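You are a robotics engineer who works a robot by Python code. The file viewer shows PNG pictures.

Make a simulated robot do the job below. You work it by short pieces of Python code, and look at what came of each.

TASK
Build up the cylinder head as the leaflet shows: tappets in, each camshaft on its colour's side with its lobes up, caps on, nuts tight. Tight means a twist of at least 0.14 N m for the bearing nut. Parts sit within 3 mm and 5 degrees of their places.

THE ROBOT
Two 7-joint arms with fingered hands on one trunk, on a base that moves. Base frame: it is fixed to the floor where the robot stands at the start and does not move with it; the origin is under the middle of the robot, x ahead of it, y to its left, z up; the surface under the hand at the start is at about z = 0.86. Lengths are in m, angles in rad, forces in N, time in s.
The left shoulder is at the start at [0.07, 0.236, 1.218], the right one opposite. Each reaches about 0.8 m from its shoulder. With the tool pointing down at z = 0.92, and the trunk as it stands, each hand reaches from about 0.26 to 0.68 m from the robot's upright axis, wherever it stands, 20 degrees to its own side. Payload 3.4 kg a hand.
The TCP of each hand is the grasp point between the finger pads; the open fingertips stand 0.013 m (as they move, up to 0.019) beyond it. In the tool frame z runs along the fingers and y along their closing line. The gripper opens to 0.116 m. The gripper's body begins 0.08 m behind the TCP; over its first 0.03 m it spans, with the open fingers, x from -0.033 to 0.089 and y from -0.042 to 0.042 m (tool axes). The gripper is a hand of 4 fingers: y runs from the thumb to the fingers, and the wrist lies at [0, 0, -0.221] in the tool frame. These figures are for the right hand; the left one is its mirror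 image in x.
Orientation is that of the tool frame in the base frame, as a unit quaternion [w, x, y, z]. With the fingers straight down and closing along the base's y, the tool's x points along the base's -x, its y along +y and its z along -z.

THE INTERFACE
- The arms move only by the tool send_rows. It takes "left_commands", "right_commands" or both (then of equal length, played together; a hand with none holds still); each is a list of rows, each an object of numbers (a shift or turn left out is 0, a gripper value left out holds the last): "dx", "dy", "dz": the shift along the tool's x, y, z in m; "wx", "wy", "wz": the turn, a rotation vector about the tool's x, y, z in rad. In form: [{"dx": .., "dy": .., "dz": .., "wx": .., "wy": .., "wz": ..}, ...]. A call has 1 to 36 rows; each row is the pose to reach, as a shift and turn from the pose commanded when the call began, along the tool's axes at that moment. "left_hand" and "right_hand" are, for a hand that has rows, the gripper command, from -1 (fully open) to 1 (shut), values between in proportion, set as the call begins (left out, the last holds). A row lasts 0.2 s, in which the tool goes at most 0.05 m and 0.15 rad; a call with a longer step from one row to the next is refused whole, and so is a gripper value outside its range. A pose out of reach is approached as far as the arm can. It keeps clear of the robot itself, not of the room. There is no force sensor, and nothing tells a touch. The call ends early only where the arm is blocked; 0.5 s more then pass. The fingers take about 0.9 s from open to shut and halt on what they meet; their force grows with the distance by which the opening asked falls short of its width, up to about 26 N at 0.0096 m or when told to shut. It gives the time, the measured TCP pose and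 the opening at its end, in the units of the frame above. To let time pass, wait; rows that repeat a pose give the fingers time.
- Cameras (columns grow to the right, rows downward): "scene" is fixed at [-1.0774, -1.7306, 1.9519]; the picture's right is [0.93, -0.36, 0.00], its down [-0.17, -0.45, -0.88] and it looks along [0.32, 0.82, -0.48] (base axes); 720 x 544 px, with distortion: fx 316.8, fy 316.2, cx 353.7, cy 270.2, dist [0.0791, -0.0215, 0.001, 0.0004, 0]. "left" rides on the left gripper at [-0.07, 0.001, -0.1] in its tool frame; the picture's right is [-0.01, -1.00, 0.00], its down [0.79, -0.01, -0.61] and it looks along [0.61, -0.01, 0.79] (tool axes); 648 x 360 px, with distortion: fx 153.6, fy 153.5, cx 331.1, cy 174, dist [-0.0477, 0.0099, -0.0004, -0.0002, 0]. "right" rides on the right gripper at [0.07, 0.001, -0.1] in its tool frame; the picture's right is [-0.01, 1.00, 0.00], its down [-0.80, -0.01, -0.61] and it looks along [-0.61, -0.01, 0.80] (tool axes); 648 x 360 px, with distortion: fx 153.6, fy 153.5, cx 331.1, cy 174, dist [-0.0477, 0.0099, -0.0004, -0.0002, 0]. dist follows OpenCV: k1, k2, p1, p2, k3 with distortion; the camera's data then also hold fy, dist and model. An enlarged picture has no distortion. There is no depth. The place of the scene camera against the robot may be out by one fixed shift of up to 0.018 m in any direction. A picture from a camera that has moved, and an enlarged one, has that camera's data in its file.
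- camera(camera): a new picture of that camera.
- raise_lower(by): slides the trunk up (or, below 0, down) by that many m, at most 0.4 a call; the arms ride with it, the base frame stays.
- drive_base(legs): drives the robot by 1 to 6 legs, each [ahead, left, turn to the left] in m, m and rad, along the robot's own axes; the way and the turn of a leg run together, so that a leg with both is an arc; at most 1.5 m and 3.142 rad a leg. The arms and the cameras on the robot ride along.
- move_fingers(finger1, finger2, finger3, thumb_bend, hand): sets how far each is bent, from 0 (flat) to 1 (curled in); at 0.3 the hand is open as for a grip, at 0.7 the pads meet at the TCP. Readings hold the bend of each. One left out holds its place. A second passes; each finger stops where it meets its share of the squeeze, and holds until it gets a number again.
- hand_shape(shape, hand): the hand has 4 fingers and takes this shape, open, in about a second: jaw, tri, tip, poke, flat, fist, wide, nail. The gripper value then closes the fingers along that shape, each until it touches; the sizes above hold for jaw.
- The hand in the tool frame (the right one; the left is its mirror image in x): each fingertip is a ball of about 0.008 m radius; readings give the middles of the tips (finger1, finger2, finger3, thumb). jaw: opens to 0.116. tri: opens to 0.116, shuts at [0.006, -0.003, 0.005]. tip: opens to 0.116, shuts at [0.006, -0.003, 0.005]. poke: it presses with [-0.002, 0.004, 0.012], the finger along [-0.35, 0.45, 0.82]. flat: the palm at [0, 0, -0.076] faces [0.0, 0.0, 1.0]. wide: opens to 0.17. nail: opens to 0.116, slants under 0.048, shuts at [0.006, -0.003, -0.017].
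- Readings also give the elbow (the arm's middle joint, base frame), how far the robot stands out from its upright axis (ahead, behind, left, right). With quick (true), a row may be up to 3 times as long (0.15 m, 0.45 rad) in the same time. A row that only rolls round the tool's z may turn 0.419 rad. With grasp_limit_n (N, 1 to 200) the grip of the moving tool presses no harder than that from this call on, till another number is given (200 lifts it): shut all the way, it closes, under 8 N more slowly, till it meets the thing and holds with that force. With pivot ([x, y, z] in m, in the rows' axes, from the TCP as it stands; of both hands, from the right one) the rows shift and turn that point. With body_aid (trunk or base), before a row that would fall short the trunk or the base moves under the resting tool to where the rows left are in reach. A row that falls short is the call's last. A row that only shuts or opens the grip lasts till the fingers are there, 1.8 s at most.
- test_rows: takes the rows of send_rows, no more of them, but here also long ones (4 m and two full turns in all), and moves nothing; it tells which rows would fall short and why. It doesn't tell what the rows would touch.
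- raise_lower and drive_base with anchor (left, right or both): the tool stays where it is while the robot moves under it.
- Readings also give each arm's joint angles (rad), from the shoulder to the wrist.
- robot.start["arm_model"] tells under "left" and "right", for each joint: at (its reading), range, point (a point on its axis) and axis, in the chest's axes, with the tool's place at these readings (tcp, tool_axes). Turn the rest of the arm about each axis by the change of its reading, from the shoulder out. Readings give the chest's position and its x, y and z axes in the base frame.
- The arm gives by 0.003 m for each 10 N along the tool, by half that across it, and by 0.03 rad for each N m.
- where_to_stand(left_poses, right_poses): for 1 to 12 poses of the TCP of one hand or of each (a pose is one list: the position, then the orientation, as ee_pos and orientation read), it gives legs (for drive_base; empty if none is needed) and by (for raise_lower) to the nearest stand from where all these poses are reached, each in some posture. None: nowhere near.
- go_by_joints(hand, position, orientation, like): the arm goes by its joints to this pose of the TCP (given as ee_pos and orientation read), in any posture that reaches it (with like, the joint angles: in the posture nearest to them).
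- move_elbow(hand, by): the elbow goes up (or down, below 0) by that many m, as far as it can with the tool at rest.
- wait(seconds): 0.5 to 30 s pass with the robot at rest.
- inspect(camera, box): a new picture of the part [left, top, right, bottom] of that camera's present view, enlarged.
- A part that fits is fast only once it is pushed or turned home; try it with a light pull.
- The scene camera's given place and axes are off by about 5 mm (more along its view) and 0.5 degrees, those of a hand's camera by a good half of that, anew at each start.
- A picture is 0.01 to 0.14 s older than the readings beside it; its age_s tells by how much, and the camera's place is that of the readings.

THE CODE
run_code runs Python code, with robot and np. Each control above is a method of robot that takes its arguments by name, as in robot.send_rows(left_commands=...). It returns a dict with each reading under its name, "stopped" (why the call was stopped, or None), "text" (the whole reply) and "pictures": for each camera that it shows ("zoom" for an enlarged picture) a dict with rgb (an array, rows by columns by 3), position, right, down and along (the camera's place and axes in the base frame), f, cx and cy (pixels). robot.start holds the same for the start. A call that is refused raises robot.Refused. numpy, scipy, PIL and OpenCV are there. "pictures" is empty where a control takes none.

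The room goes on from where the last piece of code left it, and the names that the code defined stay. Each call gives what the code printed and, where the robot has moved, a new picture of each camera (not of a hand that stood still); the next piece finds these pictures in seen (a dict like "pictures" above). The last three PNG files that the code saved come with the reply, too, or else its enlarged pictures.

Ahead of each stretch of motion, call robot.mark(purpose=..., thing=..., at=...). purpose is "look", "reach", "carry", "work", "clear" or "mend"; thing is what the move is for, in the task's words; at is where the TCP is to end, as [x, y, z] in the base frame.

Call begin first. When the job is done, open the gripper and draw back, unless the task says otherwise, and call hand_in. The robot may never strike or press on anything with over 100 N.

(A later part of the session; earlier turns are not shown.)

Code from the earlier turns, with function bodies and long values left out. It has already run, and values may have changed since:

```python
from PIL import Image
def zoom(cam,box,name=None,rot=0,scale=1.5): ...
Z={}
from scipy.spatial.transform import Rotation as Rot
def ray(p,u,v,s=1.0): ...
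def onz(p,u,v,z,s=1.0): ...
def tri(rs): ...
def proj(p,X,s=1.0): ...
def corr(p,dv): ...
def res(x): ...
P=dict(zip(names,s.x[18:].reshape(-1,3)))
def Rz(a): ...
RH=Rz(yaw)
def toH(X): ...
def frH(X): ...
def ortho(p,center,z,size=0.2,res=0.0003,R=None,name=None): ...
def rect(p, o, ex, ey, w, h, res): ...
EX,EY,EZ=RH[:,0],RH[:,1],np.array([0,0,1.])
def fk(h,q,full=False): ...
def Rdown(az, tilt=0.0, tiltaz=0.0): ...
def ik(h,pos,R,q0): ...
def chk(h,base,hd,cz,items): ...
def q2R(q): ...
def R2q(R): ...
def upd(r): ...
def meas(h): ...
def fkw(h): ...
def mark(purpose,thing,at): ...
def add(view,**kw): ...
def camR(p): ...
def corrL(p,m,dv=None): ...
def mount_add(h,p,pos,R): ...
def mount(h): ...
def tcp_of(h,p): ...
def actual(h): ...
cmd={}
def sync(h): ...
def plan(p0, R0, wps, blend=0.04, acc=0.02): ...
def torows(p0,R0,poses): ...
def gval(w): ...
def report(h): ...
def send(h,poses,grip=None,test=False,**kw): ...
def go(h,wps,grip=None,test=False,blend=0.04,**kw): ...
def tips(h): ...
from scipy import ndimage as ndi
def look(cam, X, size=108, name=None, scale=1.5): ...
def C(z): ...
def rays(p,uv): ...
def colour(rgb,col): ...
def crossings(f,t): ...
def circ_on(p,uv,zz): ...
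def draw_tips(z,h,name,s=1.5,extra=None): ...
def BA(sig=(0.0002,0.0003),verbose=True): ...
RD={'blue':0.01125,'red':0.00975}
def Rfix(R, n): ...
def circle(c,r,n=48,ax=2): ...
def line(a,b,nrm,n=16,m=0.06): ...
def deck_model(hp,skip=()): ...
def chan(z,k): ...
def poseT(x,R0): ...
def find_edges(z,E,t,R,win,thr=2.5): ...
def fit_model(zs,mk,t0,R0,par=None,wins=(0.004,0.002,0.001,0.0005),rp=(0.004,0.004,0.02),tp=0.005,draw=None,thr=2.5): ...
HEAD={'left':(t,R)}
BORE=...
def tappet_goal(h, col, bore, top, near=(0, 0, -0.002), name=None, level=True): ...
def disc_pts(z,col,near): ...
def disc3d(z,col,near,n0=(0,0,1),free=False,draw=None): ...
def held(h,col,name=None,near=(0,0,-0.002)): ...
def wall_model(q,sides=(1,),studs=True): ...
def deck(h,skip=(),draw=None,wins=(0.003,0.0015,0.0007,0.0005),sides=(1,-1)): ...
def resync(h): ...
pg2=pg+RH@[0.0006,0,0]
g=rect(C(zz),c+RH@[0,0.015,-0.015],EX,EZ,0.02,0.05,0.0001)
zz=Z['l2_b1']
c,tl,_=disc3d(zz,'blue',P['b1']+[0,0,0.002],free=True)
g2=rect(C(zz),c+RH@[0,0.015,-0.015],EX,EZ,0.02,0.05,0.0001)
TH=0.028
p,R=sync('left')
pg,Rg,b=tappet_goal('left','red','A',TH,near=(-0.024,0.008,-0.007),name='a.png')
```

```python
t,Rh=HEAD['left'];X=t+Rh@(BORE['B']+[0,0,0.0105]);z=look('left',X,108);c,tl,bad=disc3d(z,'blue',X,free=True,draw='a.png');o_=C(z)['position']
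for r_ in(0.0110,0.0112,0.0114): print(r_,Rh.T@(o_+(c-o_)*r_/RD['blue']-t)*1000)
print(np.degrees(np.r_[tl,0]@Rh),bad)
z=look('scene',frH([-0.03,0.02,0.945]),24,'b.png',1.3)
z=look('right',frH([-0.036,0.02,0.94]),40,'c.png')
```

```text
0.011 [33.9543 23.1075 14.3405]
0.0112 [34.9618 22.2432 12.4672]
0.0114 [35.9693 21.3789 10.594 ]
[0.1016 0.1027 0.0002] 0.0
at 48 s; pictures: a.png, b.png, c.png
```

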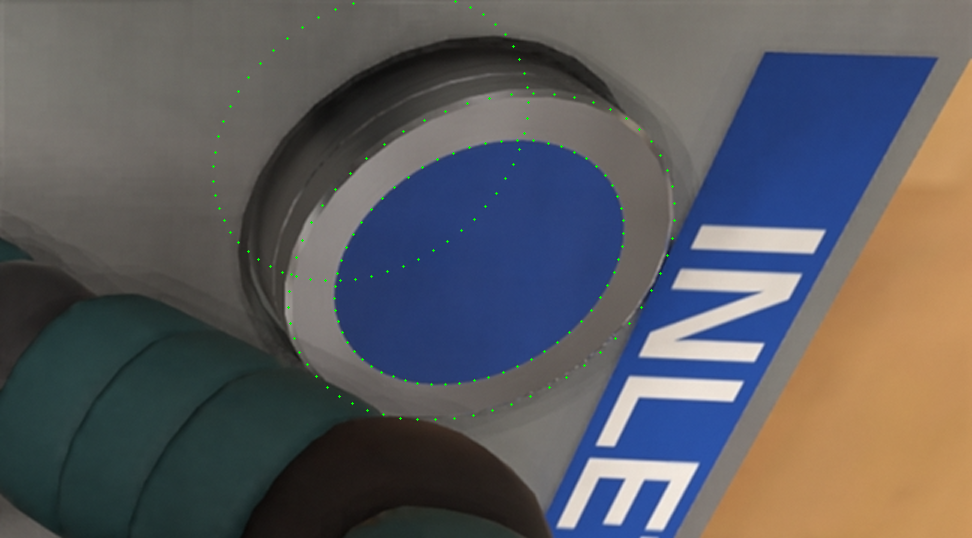

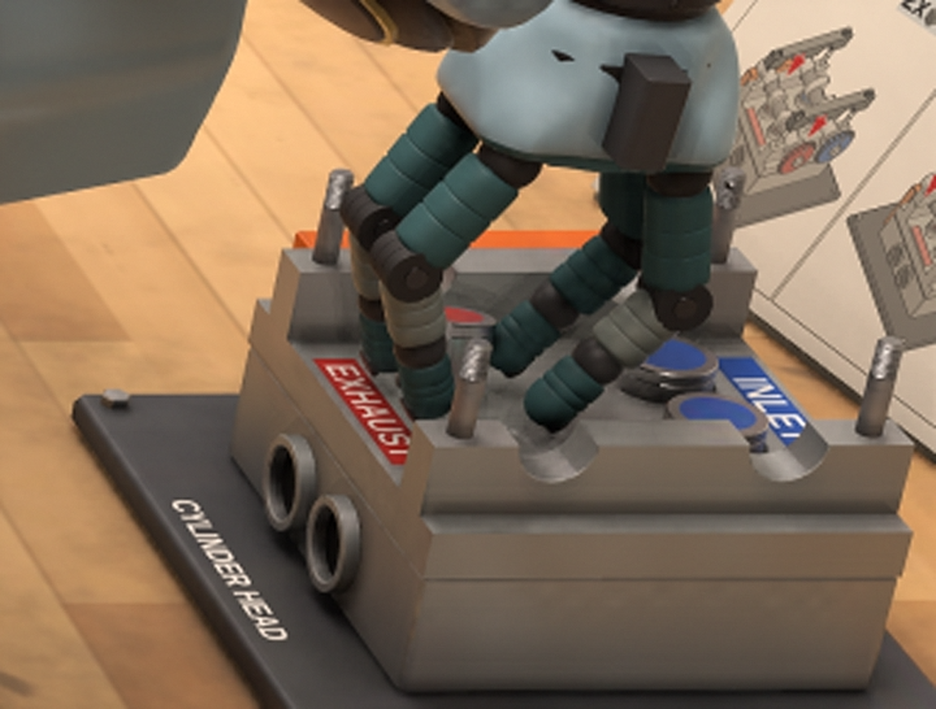

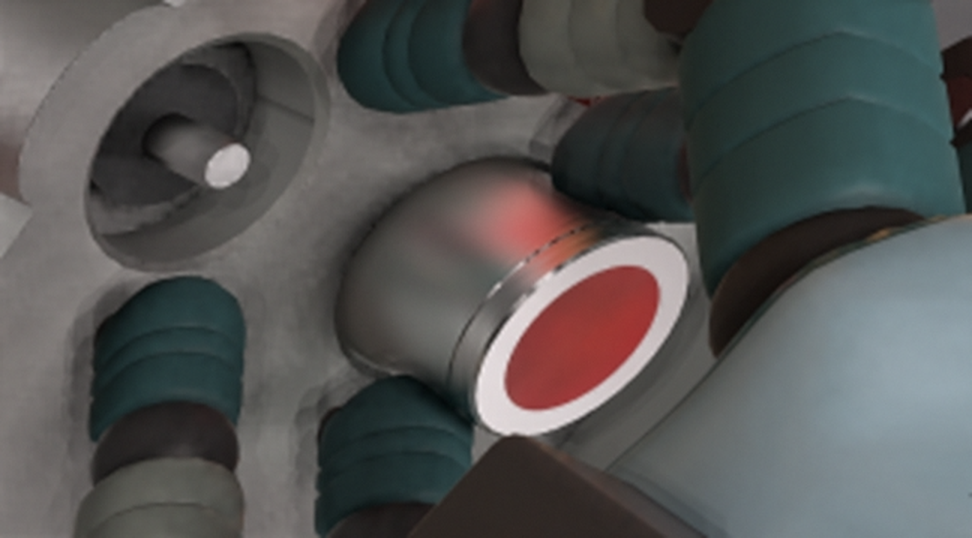

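```python
RD.update(blue=0.01142,red=0.00943);TH=0.026
_=tappet_goal('left','red','A',TH,near=(-0.024,0.008,-0.007))
p,R=cmd['left']
go('left',[(p+RH@[0,0,0.003],None,0.003),(p+RH@[0.0003,0.0016,0.003],None,0.002)],blend=0.0005)
deck('left',skip='ABD');pg,Rg,b=tappet_goal('left','red','A',TH,near=(-0.024,0.008,-0.007),name='a.png');tips('left')
```

```text
held in tool [-22.82   8.83  -5.92] tilt H deg [ 3.1 12.1] outliers 0.0
bottom off mm [-0.56 -2.12 -2.04] tilt deg [ 3.  11.7]
left t 48.3 H [-0.0251  0.0056  0.9488] err mm [ 0.6 -1.2 -0.4] mrad [-3.6  0.1  1.1] open 0.0228 q [1.635, -0.028, -1.766, 1.775, -1.482, 1.396, 1.41]
fit n 575 inl 488 med mm 0.056 H [  1.44   2.7  931.06] rot deg [-0.03  0.02  0.04] {}
held in tool [-22.55   9.53  -4.86] tilt H deg [ 0.3 13.1] outliers 0.19
bottom off mm [ 0.24 -1.47 -1.58] tilt deg [ 0.3 12.6]
[[-19.3  28.4   7.6]
 [ 18.9  29.1   4.8]
 [ 19.4 -10.4   5.6]
 [-18.5  -8.6   3.8]] [0.55, 0.55, 0.69, 0.68] 0.0228
at 48 s; pictures: scene, a.png
```

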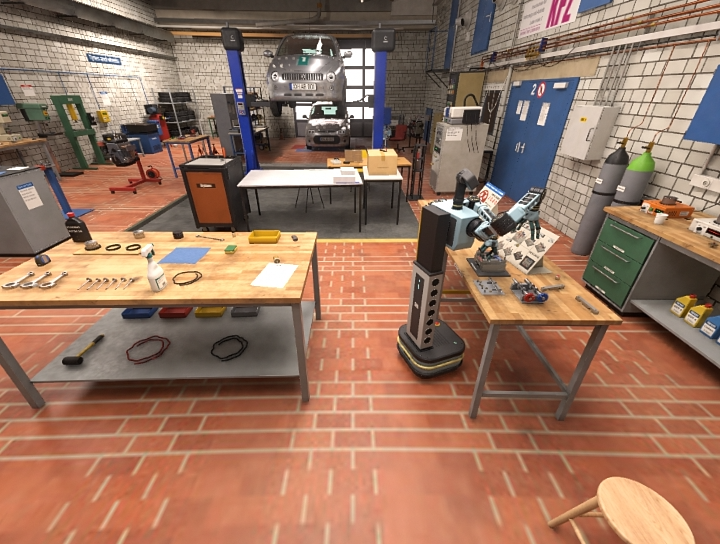

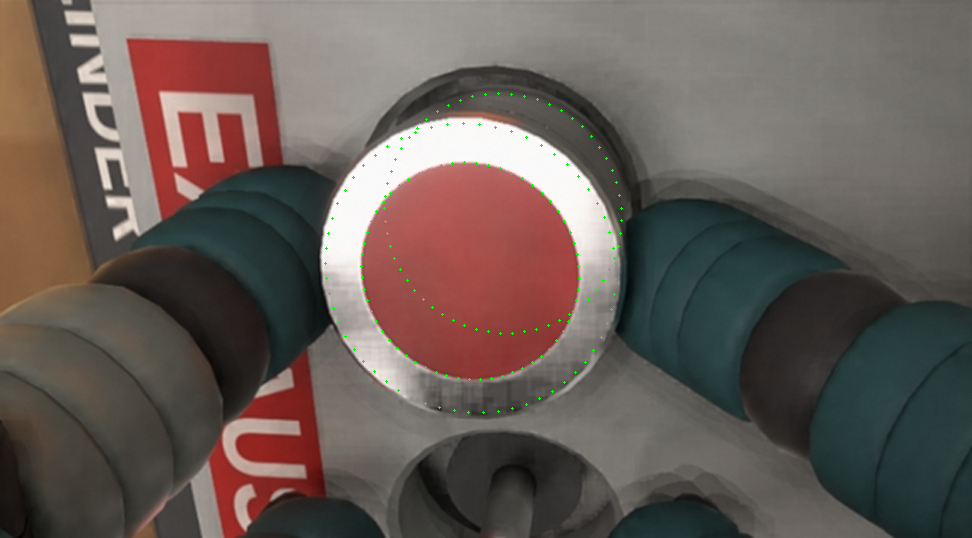

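```python
p,R=cmd['left']
go('left',[(p+RH@[-0.0002,0.0016,0],None,0.002),(p+RH@[-0.0002,0.0016,-0.003],None,0.0015)],blend=0.0002)
deck('left',skip='ABD');pg,Rg,b=tappet_goal('left','red','A',TH,near=(-0.023,0.009,-0.005),name='a.png');tips('left')
```

```text
left t 49.1 H [-0.025   0.0059  0.9455] err mm [ 1.  -2.5 -0.7] mrad [-3.4  0.7  3. ] open 0.0227 q [1.632, -0.024, -1.773, 1.777, -1.487, 1.393, 1.408]
fit n 550 inl 469 med mm 0.058 H [  1.54   1.46 930.28] rot deg [0.05 0.   0.09] {}
held in tool [-72.57  -7.22 -96.59] tilt H deg [ 27.5 -70.5] outliers 0.0
bottom off mm [16.18 72.83 97.21] tilt deg [ 16.5 -42.7]
[[-19.3  28.4   7.6]
 [ 18.9  29.1   4.8]
 [ 19.4 -10.4   5.6]
 [-18.5  -8.6   3.8]] [0.55, 0.55, 0.69, 0.68] 0.0227
at 49 s; pictures: scene, a.png
```

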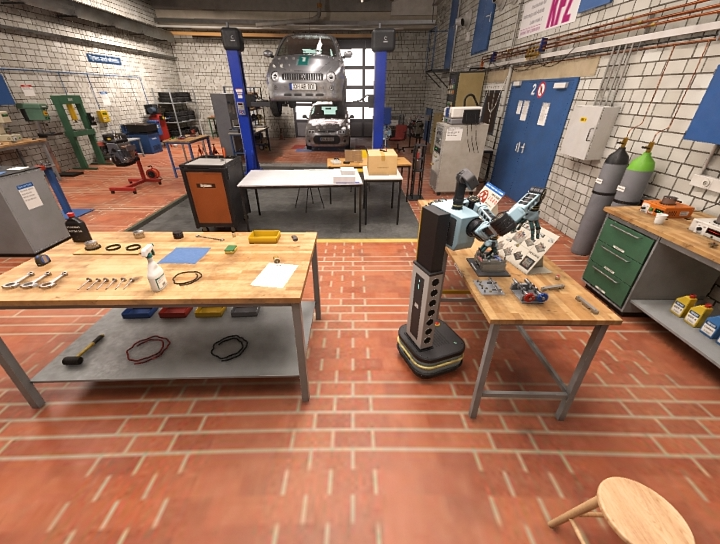

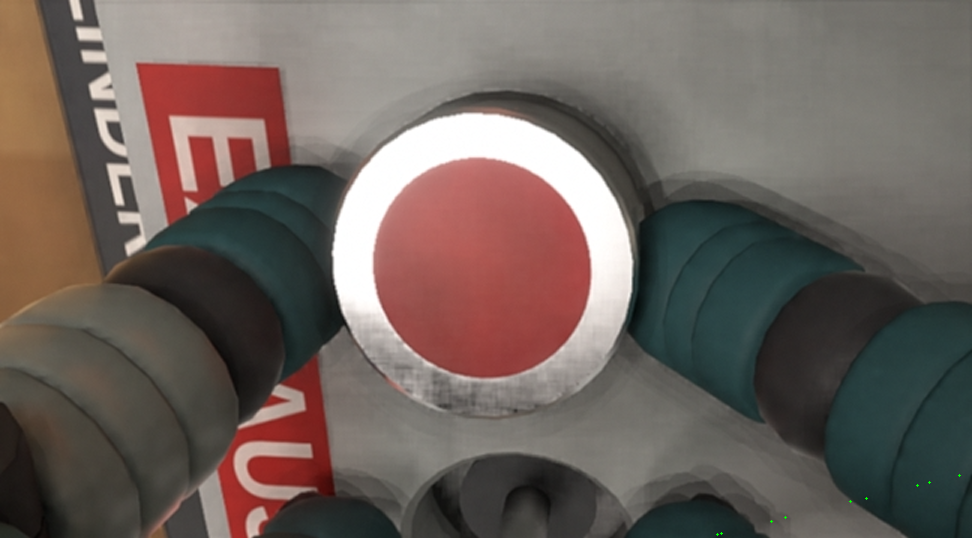

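```python
def disc_pts(z,col,near):
    c=ndi.gaussian_filter(colour(z['rgb'],col),1.0);p=C(z);u,v=proj(p,near)[0];rp=RD[col]*p['f']/((near-p['position'])@p['along'])
    a=ndi.gaussian_filter(z['rgb'].astype(float),(1,1,0));c0=c[int(v),int(u)]
    m=(c>min(0.2,0.55*c0))&(a[...,2]>1.15*a[...,1]) if col=='blue' else (c>min(0.27,0.55*c0))&(a[...,2]>0.75*a[...,1])
    m=ndi.binary_opening(m,iterations=max(1,int(rp/8)));lab,n=ndi.label(m)
    best=min([i for i in range(1,n+1) if (lab==i).sum()>0.5*rp*rp],key=lambda i:np.hypot(*(np.array(ndi.center_of_mass(lab==i))[::-1]-[u,v])))
    b=ndi.binary_fill_holes(lab==best)
    k=(lambda x:x[...,2]-x[...,0]) if col=='blue' else (lambda x:x[...,0]-x[...,1])
    inn=ndi.binary_erosion(b,iterations=4)&~ndi.binary_erosion(b,iterations=7);out=ndi.binary_dilation(b,iterations=7)&~ndi.binary_dilation(b,iterations=4)
    loc=lambda w:ndi.gaussian_filter(k(a)*w,5)/(ndi.gaussian_filter(w*1.0,5)+1e-9)
    f=k(a)-(loc(inn)+loc(out))/2
    f[~ndi.binary_dilation(b,iterations=4)]=-50;f[ndi.binary_erosion(b,iterations=4)]=50
    return crossings(f,0)
pg,Rg,b=tappet_goal('left','red','A',TH,near=(-0.023,0.009,-0.005),name='a.png')
z=look('right',frH([-0.036,0.02,0.94]),40,'c.png')
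```

```text
held in tool [-22.81   9.9   -4.76] tilt H deg [-0.1 17.3] outliers 0.0
bottom off mm [ 0.08 -1.33 -3.71] tilt deg [-0.1 16.4]
at 49 s; pictures: a.png, c.png
```

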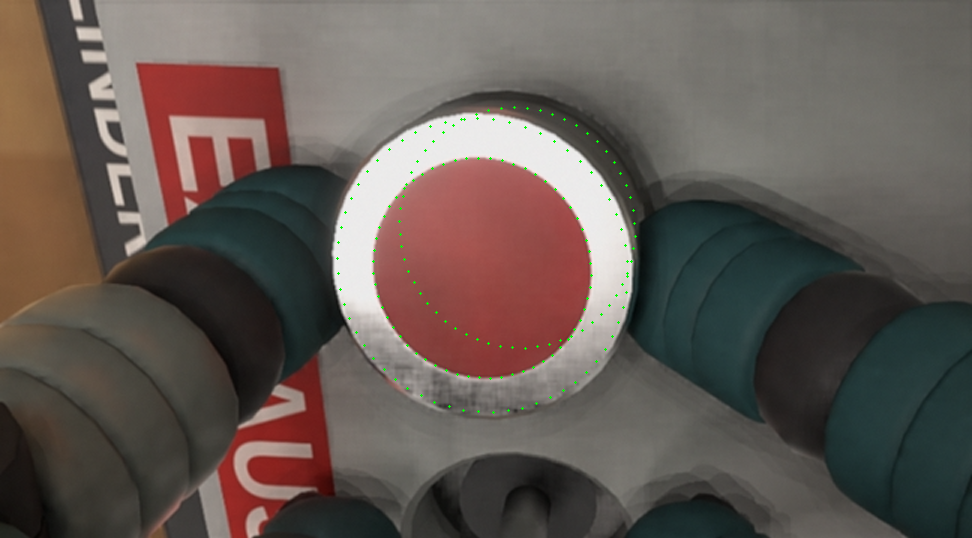

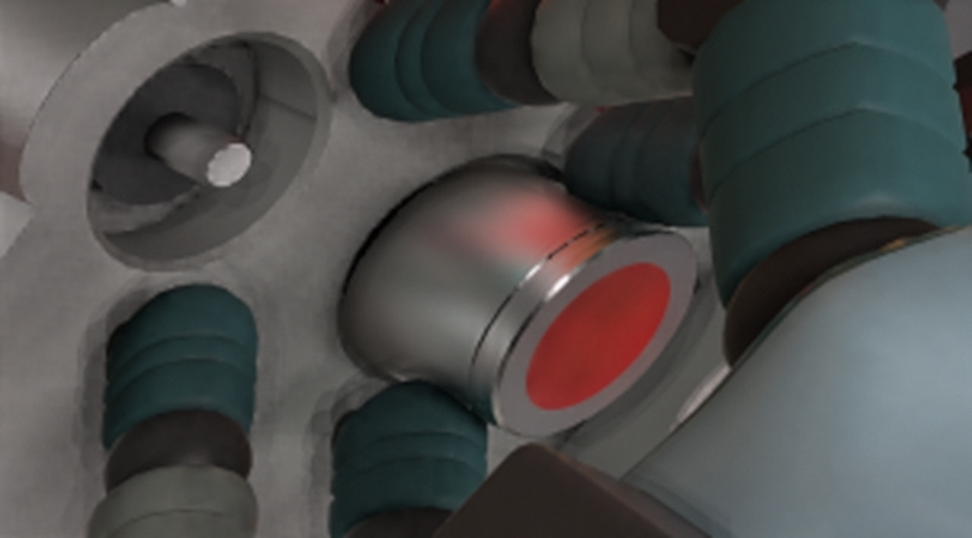

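```python
p,R=cmd['left']
go('left',[(p+RH@[0,-0.0022,0.0010],None,0.002),(p+RH@[0,-0.0040,0.0026],None,0.002)],blend=0.0005)
deck('left',skip='ABD');pg,Rg,b=tappet_goal('left','red','A',TH,near=(-0.021,0.009,-0.005),name='a.png');tips('left')
print((actual('left')[0]-HEAD['left'][0])@RH*1000)
```

```text
left t 50.0 H [-0.024   0.0042  0.9486] err mm [ 1.9 -0.2 -0.2] mrad [-4.5 -0.6  2.1] open 0.0227 q [1.634, -0.035, -1.768, 1.768, -1.484, 1.396, 1.41]
fit n 572 inl 497 med mm 0.05 H [  2.43   2.76 931.52] rot deg [-0.1  -0.05 -0.08] {}
held in tool [-21.45   9.83  -5.88] tilt H deg [-0.4  4. ] outliers 0.0
bottom off mm [ 0.42 -0.09 -1.72] tilt deg [-0.4  3.8]
[[-19.3  28.4   7.6]
 [ 18.9  29.1   4.8]
 [ 19.4 -10.4   5.6]
 [-18.5  -8.6   3.8]] [0.55, 0.55, 0.69, 0.68] 0.0227
[-26.4393   1.4111  17.0975]
at 50 s; pictures: scene, left, a.png
```

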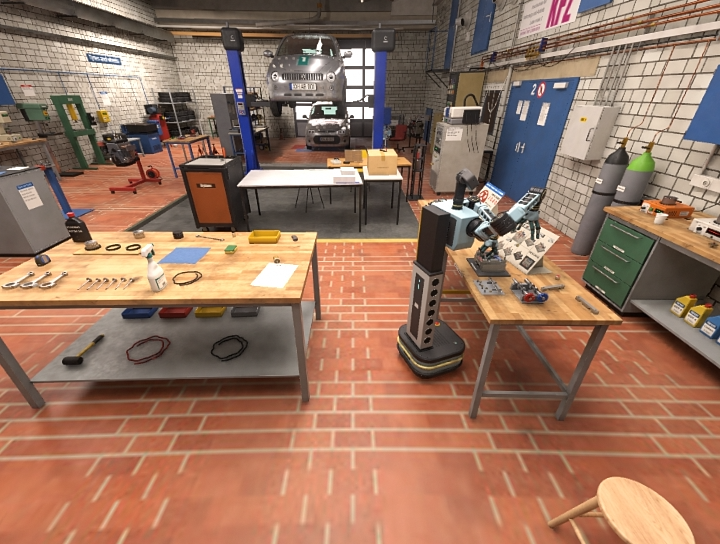

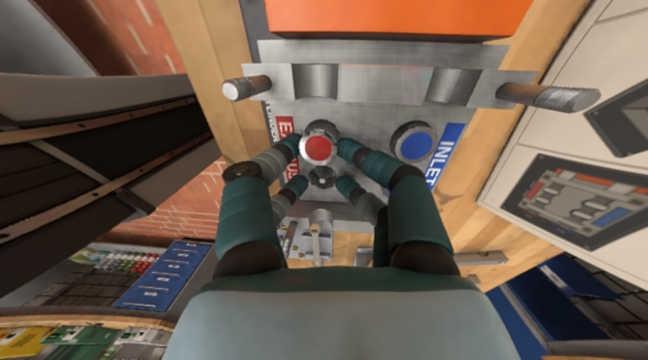

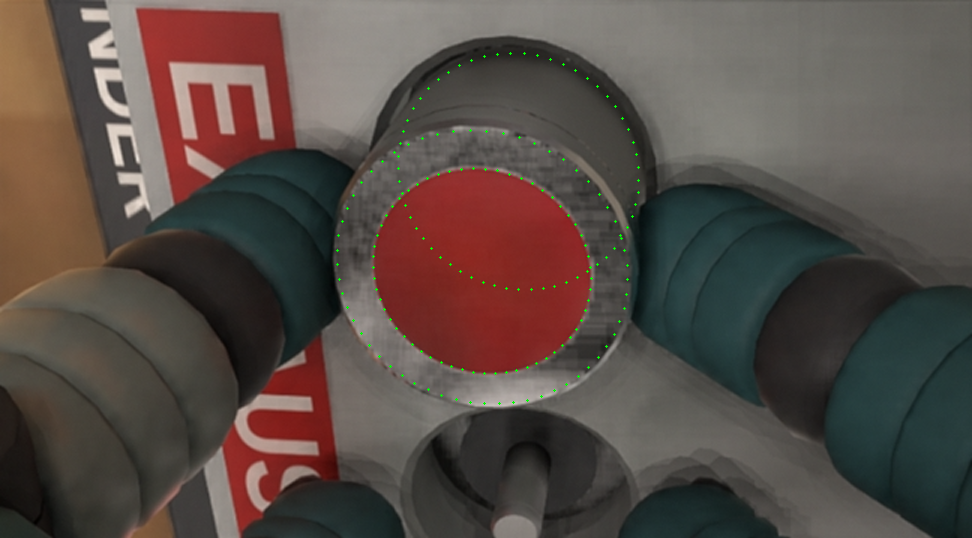

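```python
p,R=cmd['left'];mark('carry','red tappet',p+RH@[0,-0.001,-0.002])
go('left',[(p+RH@[-0.0002,-0.0009,-0.002],None,0.0015)])
deck('left',skip='ABD');pg,Rg,b=tappet_goal('left','red','A',TH,near=(-0.021,0.009,-0.005))
if b[2]<-0.0025:
    p,R=cmd['left'];mark('clear','red tappet',p+[0,0,0.04])
    go('left',[(p+[0,0,0.003],None,0.0015),(p+[0,0,0.04],None,0.02)],grip=gval(0.05))
    t,Rh,zs=deck('left',skip='ABD',draw='b.png')
    for k,col in(('A','red'),('B','blue')):
        X=t+Rh@(BORE[k]+[0,0,0.0105]);z=look('left',X,108);c,tl,bad=disc3d(z,col,X,free=True);print(k,Rh.T@(c-t)*1000,np.degrees(np.r_[tl,0]@Rh),bad)
```

```text
left t 50.7 H [-0.0258  0.0023  0.9477] err mm [ 0.3 -1.1  0.9] mrad [-2.3 -0.   2. ] open 0.0227 q [1.634, -0.04, -1.768, 1.765, -1.484, 1.396, 1.414]
fit n 572 inl 485 med mm 0.051 H [  0.93   1.7  931.2 ] rot deg [0.09 0.07 0.01] {}
held in tool [-22.41   9.93  -6.39] tilt H deg [-1.9  5.9] outliers 0.0
bottom off mm [ 0.7  -0.75 -1.73] tilt deg [-1.9  5.7]
at 51 s; pictures: scene, 443_zoom.png, 445_zoom.png, 448_zoom.png
```

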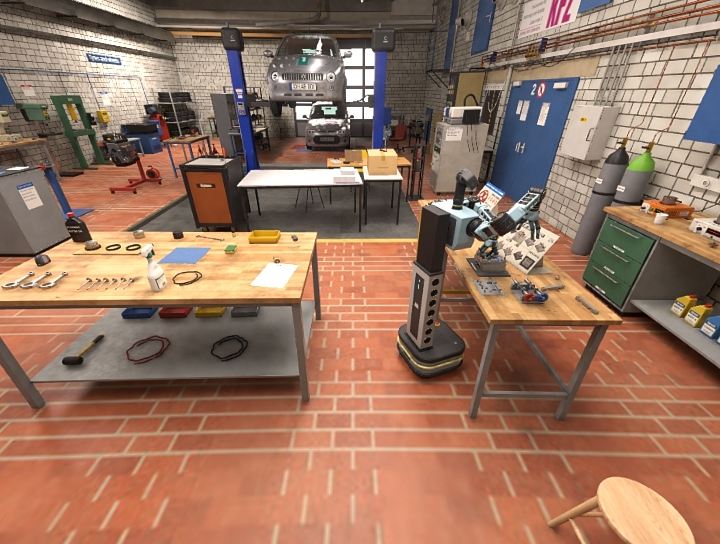

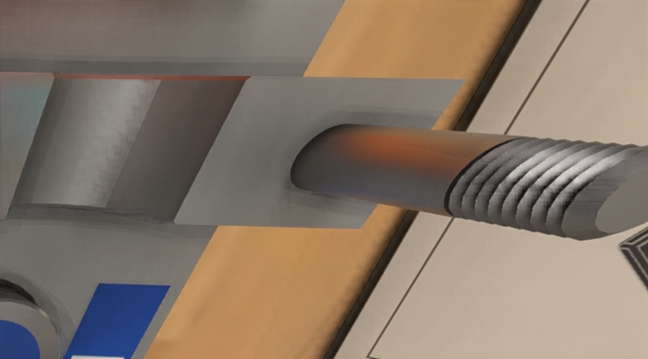

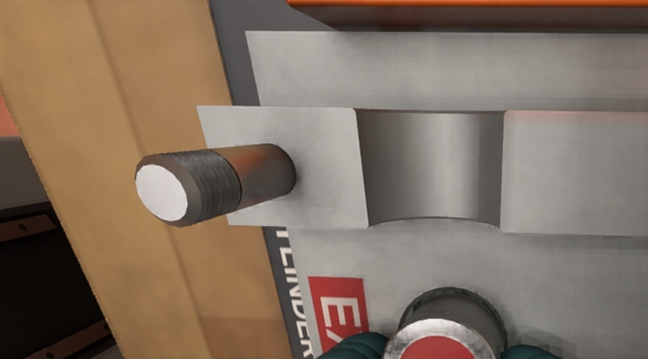

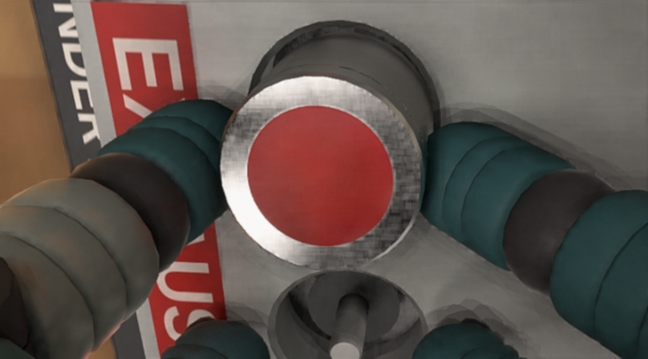

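```python
p,R=cmd['left'];mark('mend','red tappet',p+RH@[-0.001,0.001,0.002])
go('left',[(p+RH@[-0.0008,0.0008,0.0022],None,0.002)])
deck('left',skip='ABD');pg,Rg,b=tappet_goal('left','red','A',TH,near=(-0.021,0.009,-0.005),name='a.png')
print((actual('left')[0]-HEAD['left'][0])@RH*1000)
```

```text
left t 51.2 H [-0.026   0.0032  0.9471] err mm [ 1.  -1.1 -1.9] mrad [-2.5 -0.6  1.7] open 0.0227 q [1.635, -0.038, -1.768, 1.77, -1.484, 1.398, 1.414]
fit n 578 inl 502 med mm 0.058 H [  0.94   2.51 930.15] rot deg [-0.07 -0.03  0.05] {}
held in tool [-22.05   9.95  -6.02] tilt H deg [-2.2  5.6] outliers 0.0
bottom off mm [ 0.66 -0.87 -1.58] tilt deg [-2.2  5.3]
[-26.9357   0.698   16.9892]
at 51 s; pictures: scene, a.png
```

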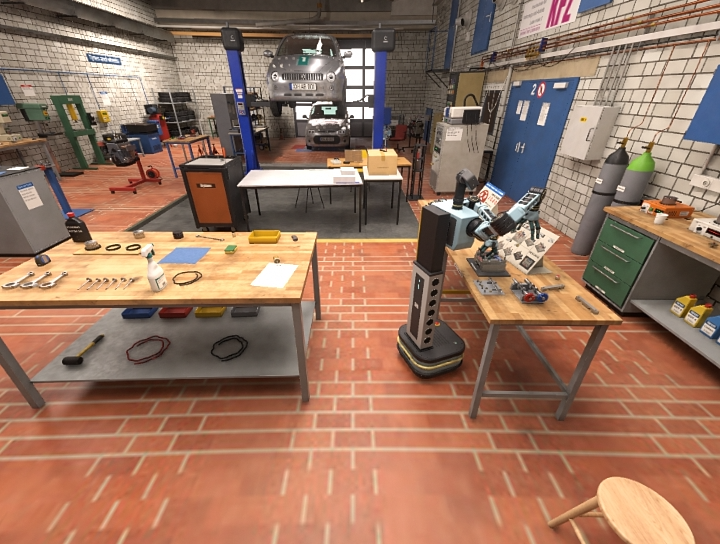

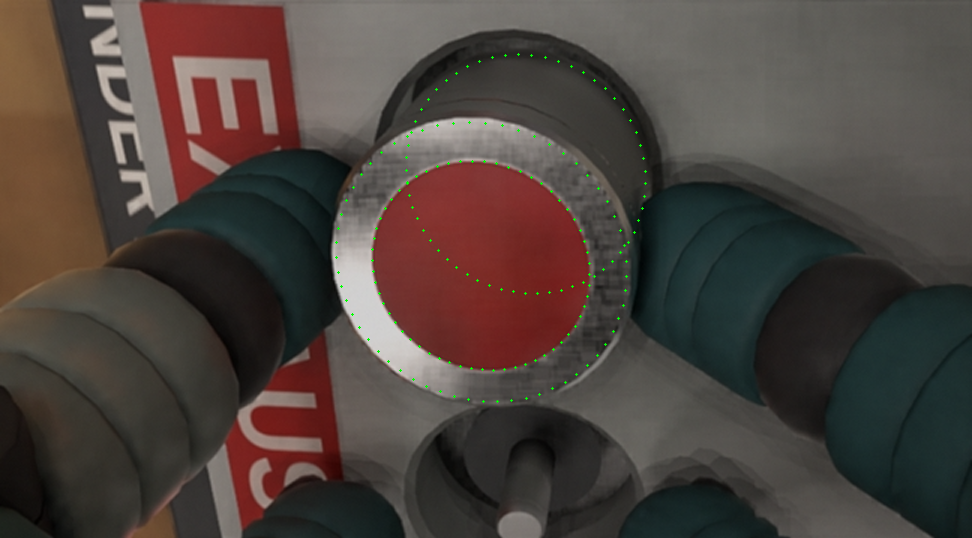

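```python
p,R=cmd['left']
go('left',[(p+RH@[-0.0003,0.0004,0.002],None,0.002)])
deck('left',skip='ABD');pg,Rg,b=tappet_goal('left','red','A',TH,near=(-0.021,0.009,-0.005),name='a.png')
print((actual('left')[0]-HEAD['left'][0])@RH*1000)
```

```text
left t 52.0 H [-0.0258  0.0043  0.9503] err mm [ 1.5 -0.4 -0.7] mrad [-2.2 -0.8  1.3] open 0.0227 q [1.639, -0.031, -1.763, 1.775, -1.48, 1.4, 1.414]
fit n 585 inl 501 med mm 0.054 H [  1.61   2.97 930.91] rot deg [ 0.14  0.02 -0.05] {}
held in tool [-22.49   9.97  -5.03] tilt H deg [-1.2 11.5] outliers 0.0
bottom off mm [-0.39 -2.43  0.16] tilt deg [-1.2 11.2]
[-27.394    1.3126  19.3924]
at 52 s; pictures: scene, a.png
```

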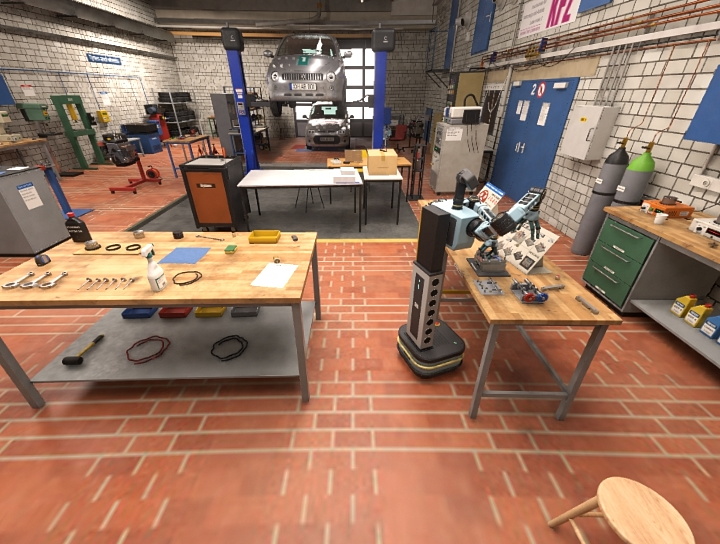

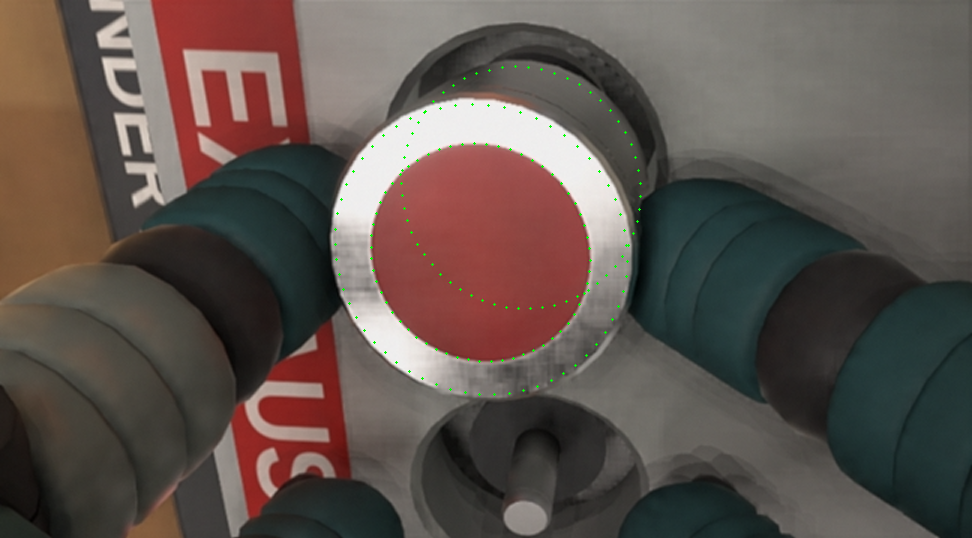

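```python
p,R=cmd['left']
go('left',[(p+RH@[0.0008,0.0023,0],None,0.003),(p+RH@[0.0008,0.0023,-0.004],None,0.002),(p+RH@[0.0008,-0.0005,-0.0028],None,0.0015)],blend=0.0005)
deck('left',skip='ABD');pg,Rg,b=tappet_goal('left','red','A',TH,near=(-0.021,0.009,-0.005),name='a.png')
print((actual('left')[0]-HEAD['left'][0])@RH*1000)
if np.hypot(*b[:2])<0.0009 and b[2]<-0.001:
    p,R=cmd['left'];mark('clear','red tappet',p+[0,0,0.01])
    go('left',[(p+[0,0,0.002],None,0.001),(p+[0,0,0.012],None,0.01)],grip=gval(0.05))
    t,Rh,zs=deck('left',skip='ABD')
    X=t+Rh@(BORE['A']+[0,0,0.0105]);z=look('left',X,108);c,tl,bad=disc3d(z,'red',X,free=True,draw='b.png');print(Rh.T@(c-t)*1000,np.degrees(np.r_[tl,0]@Rh),bad)
```

```text
left t 53.4 H [-0.026   0.0026  0.9479] err mm [ 0.4 -1.5 -0.3] mrad [-2.6 -2.  -0.2] open 0.0227 q [1.634, -0.038, -1.768, 1.77, -1.484, 1.396, 1.414]
fit n 578 inl 497 med mm 0.051 H [  1.04   1.92 930.99] rot deg [-0.08 -0.08 -0.12] {}
held in tool [-21.45  10.12  -5.81] tilt H deg [-2.4  3.3] outliers 0.0
bottom off mm [ 0.38 -0.5  -1.99] tilt deg [-2.3  3.1]
[-27.0612   0.7305  16.8675]
left t 55.7 H [-0.0264  0.004   0.9597] err mm [ 0.  -0.1 -0.5] mrad [-1.5 -2.7  3.6] open 0.0508 q [1.651, -0.03, -1.744, 1.777, -1.463, 1.415, 1.414]
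fit n 662 inl 575 med mm 0.048 H [  1.     3.21 930.66] rot deg [ 0.14 -0.03  0.21] {}
[-35.9562  27.7615  20.4697] [-0.5195 19.1921 -0.0004] 0.0
at 56 s; pictures: scene, left, a.png, b.png
```

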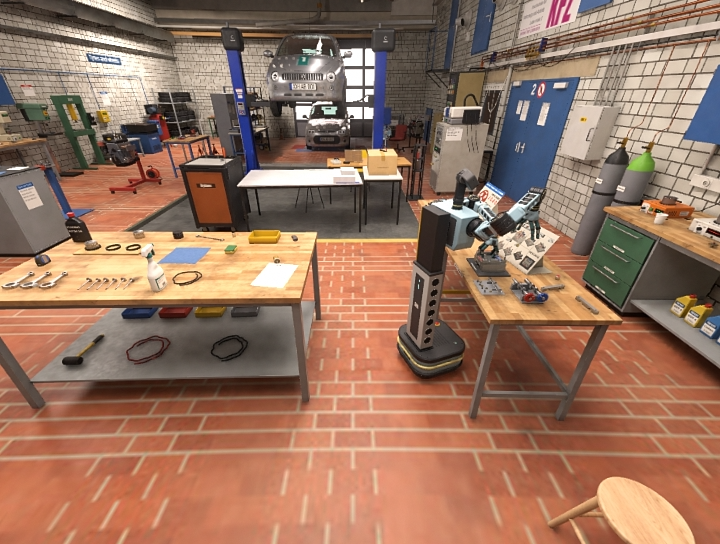

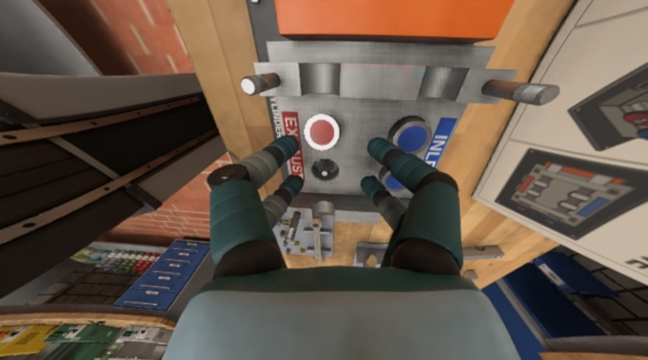

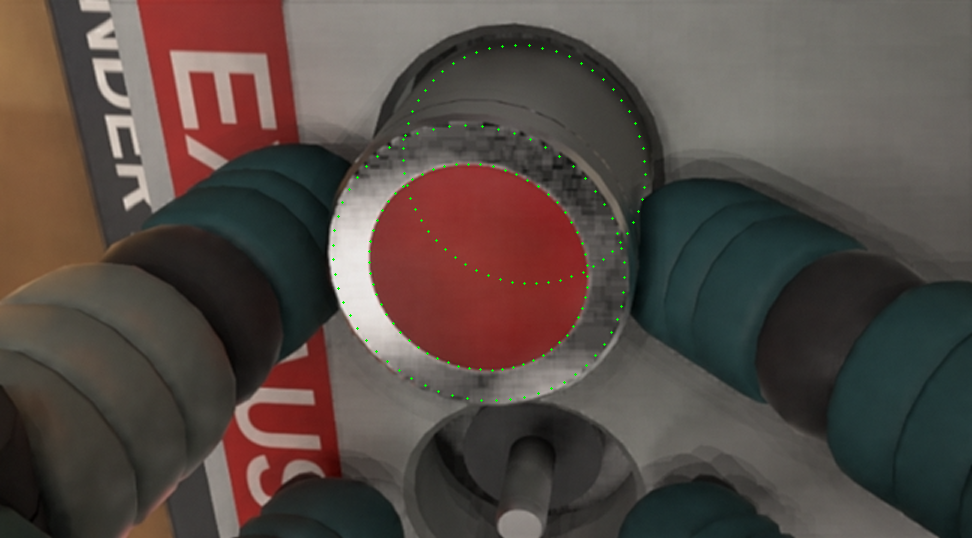

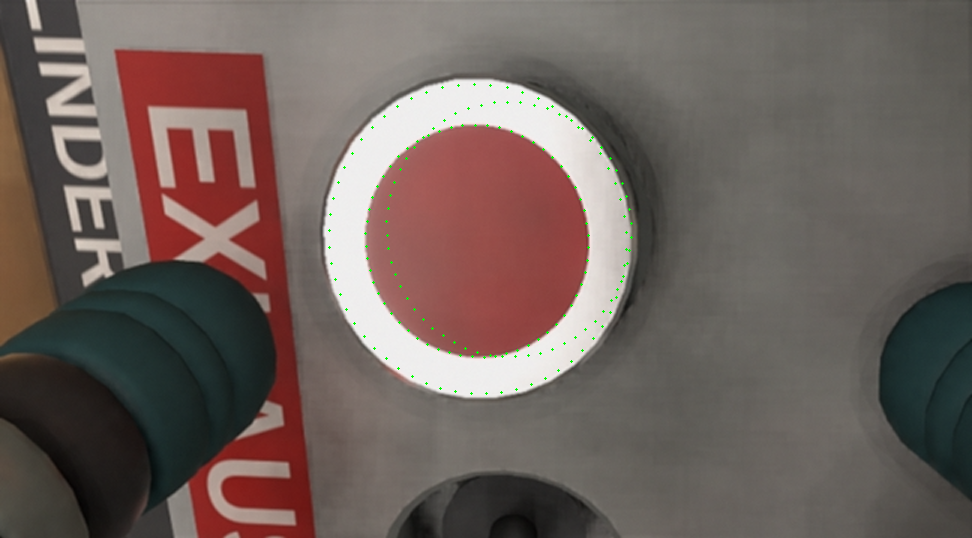

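```python
sync('left');n=np.r_[tl,1];n/=np.linalg.norm(n)
Rg=Rdown(-90,16,90);pin=c-0.0055*n;pg=pin-Rg@[-0.0192,0,0.005]
mark('mend','red tappet',pg)
go('left',[(pg+[0,0,0.006],Rg,0.01),(pg,None,0.005)],blend=0.003)
o,n,z=held('left','red',near=(-0.019,0,0))
if abs(o[0]+0.0192)<0.0025 and abs(o[1])<0.003:
    send('left',[cmd['left']],grip=gval(0.0195),grasp_limit_n=200);tips('left')
    deck('left',skip='ABD');pg,Rg,b=tappet_goal('left','red','A',TH,near=(-0.019,0,0),name='a.png')
```

```text
left t 57.3 H [-0.0346  0.0118  0.9566] err mm [ 0.4 -0.3  0.7] mrad [-5.3  4.1  2.4] open 0.0508 q [1.562, 0.265, -1.728, 2.032, -1.597, 1.152, 1.391]
held in tool [-19.9    0.55  -1.12] tilt H deg [ 0.  18.8] outliers 0.0
left t 58.8 H [-0.035   0.0119  0.9564] err mm [ 0.  -0.2  0.5] mrad [-5.3  3.1  1.8] open 0.0213 q [1.564, 0.265, -1.726, 2.033, -1.597, 1.152, 1.395]
[[-19.4  18.9   4.4]
 [ 19.3   6.1  -0.3]
 [ 18.4  -5.7  -0.1]
 [-19.1 -18.1   4.4]] [0.62, 0.72, 0.72, 0.62] 0.0213
fit n 714 inl 586 med mm 0.064 H [  1.24   3.66 931.11] rot deg [-0.2   0.06 -0.1 ] {}
held in tool [-20.43  -0.35  -1.23] tilt H deg [-0.  18.5] outliers 0.0
bottom off mm [ 0.1  -0.8  -3.89] tilt deg [ 0.  17.4]
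at 59 s; pictures: scene, left, a.png
```

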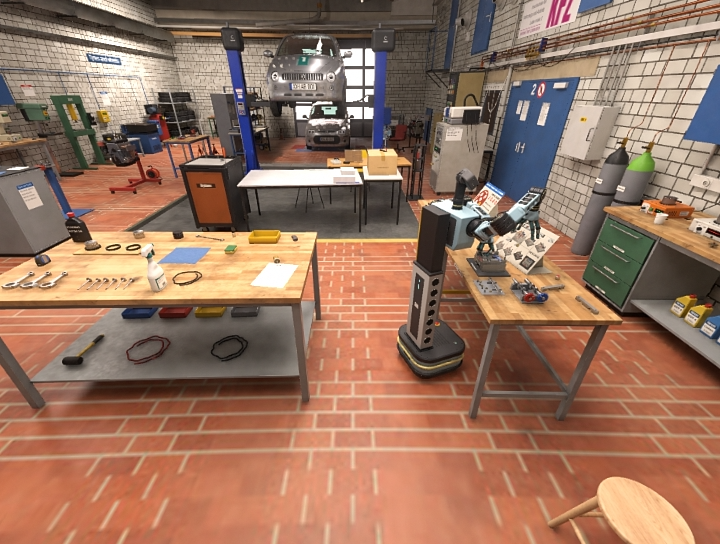

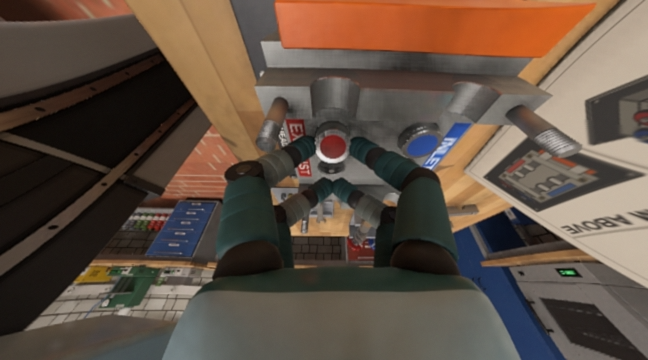

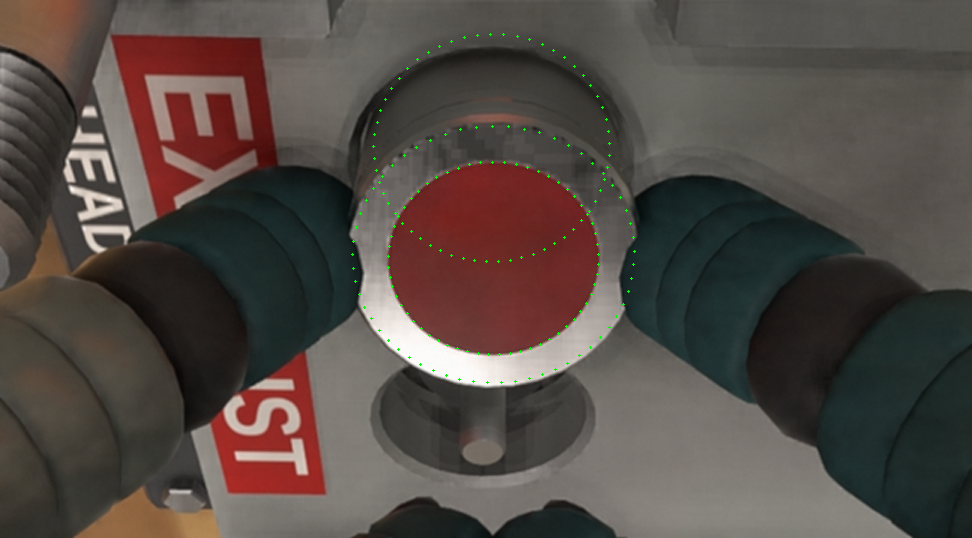

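```python
def tappet_goal(h,col,bore,top,near=(0,0,-0.002),name=None):
    o,n,z=held(h,col,name,near);pos,R=tcp_of(h,z);c=pos+R@o;t,Rh=HEAD[h]
    b=Rh.T@(c-n*TH-t)-BORE[bore];nl=Rh.T@n
    print('bottom off mm',np.round(b*1000,2),'tilt deg',np.round(np.degrees(np.arcsin(nl[:2])),1))
    v=np.cross(n,Rh[:,2]);v*=np.arcsin(np.linalg.norm(v))/(np.linalg.norm(v)+1e-12)
    Rg=Rot.from_rotvec(v).as_matrix()@R;return t+Rh@(BORE[bore]+[0,0,top])-Rg@o,Rg,b
sync('left');pg,Rg,b=tappet_goal('left','red','A',TH+0.0025,near=(-0.02,0,-0.001))
go('left',[(pg,Rg,0.004,0.08)])
deck('left',skip='ABD');sync('left');pg,Rg,b=tappet_goal('left','red','A',TH+0.001,near=(-0.02,0,-0.001),name='a.png')
```

```text
held in tool [-20.44  -0.35  -1.22] tilt H deg [-0.  18.5] outliers 0.0
bottom off mm [ 0.09 -0.8  -3.9 ] tilt deg [ 0.  17.7]
left t 60.6 H [-0.0345  0.0035  0.9575] err mm [ 0.6 -0.8 -0.3] mrad [ 4.2  3.  -0.1] open 0.0203 q [1.663, -0.021, -1.756, 1.859, -1.532, 1.395, 1.503]
fit n 602 inl 505 med mm 0.054 H [  0.38   2.37 931.38] rot deg [ 0.01 -0.   -0.06] {}
held in tool [-20.76  -0.72  -0.28] tilt H deg [1.8 1.5] outliers 0.0
bottom off mm [0.94 0.18 1.09] tilt deg [1.8 1.3]
at 61 s; pictures: scene, left, a.png
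```

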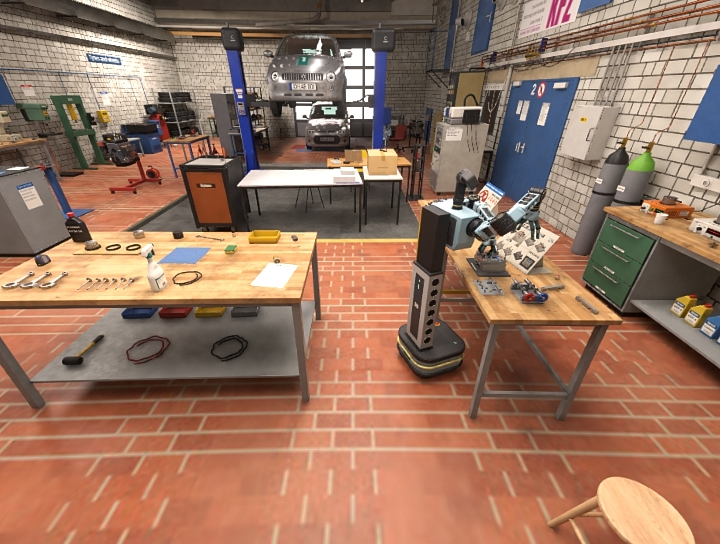

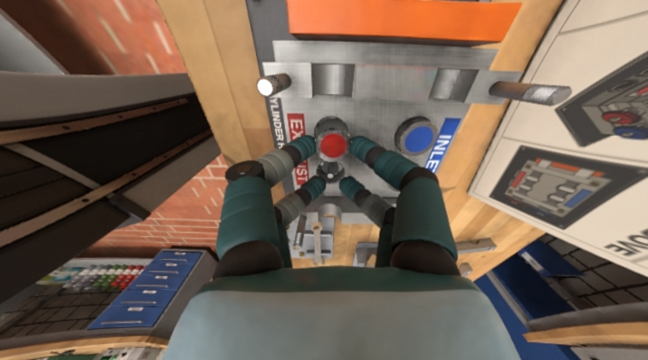

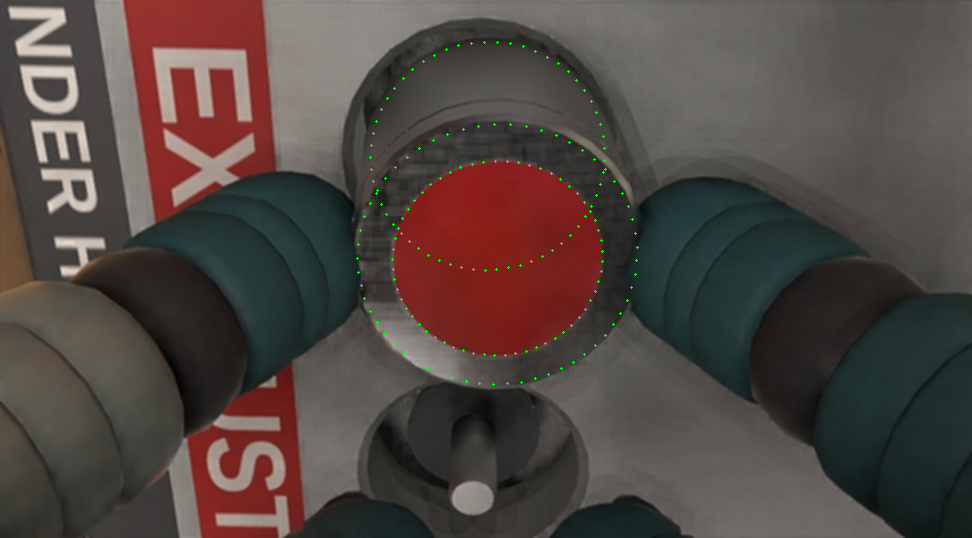

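```python
mark('carry','red tappet',pg+[0,0,-0.01])
go('left',[(pg+[0,0,-0.0005],Rg,0.002,0.03)])
deck('left',skip='ABD');sync('left');pg,Rg,b=tappet_goal('left','red','A',TH,near=(-0.02,0,-0.001),name='a.png')
if np.hypot(*b[:2])<0.0005:
    go('left',[(pg+[0,0,-0.001],Rg,0.002),(pg+[0,0,-0.009],None,0.003)],blend=0.0005)
    deck('left',skip='ABD');pg,Rg,b=tappet_goal('left','red','A',TH,near=(-0.02,0,-0.001),name='a.png')
```

```text
left t 61.4 H [-0.0351  0.0029  0.9565] err mm [1.2 0.1 0.1] mrad [-4.  -0.1 -0.2] open 0.0204 q [1.677, -0.038, -1.765, 1.878, -1.56, 1.396, 1.543]
fit n 598 inl 496 med mm 0.055 H [  1.7    2.73 931.46] rot deg [ 0.07 -0.02 -0.  ] {}
held in tool [-20.77  -0.39  -0.11] tilt H deg [-1.   0.8] outliers 0.0
bottom off mm [-0.04 -0.49  0.22] tilt deg [-1.   0.6]
left t 62.8 H [-0.0359  0.0046  0.9464] err mm [-1.2  1.5 -0.7] mrad [ 5.5  2.1 -0.2] open 0.0207 q [1.662, -0.056, -1.785, 1.848, -1.557, 1.398, 1.531]
fit n 549 inl 467 med mm 0.052 H [  0.69   4.13 930.54] rot deg [-0.01  0.11 -0.01] {}
held in tool [-20.82  -0.42  -0.19] tilt H deg [-0.  -0.5] outliers 0.0
bottom off mm [-0.23  0.44 -8.62] tilt deg [-0.1 -0.6]
at 63 s; pictures: scene, left, a.png
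```

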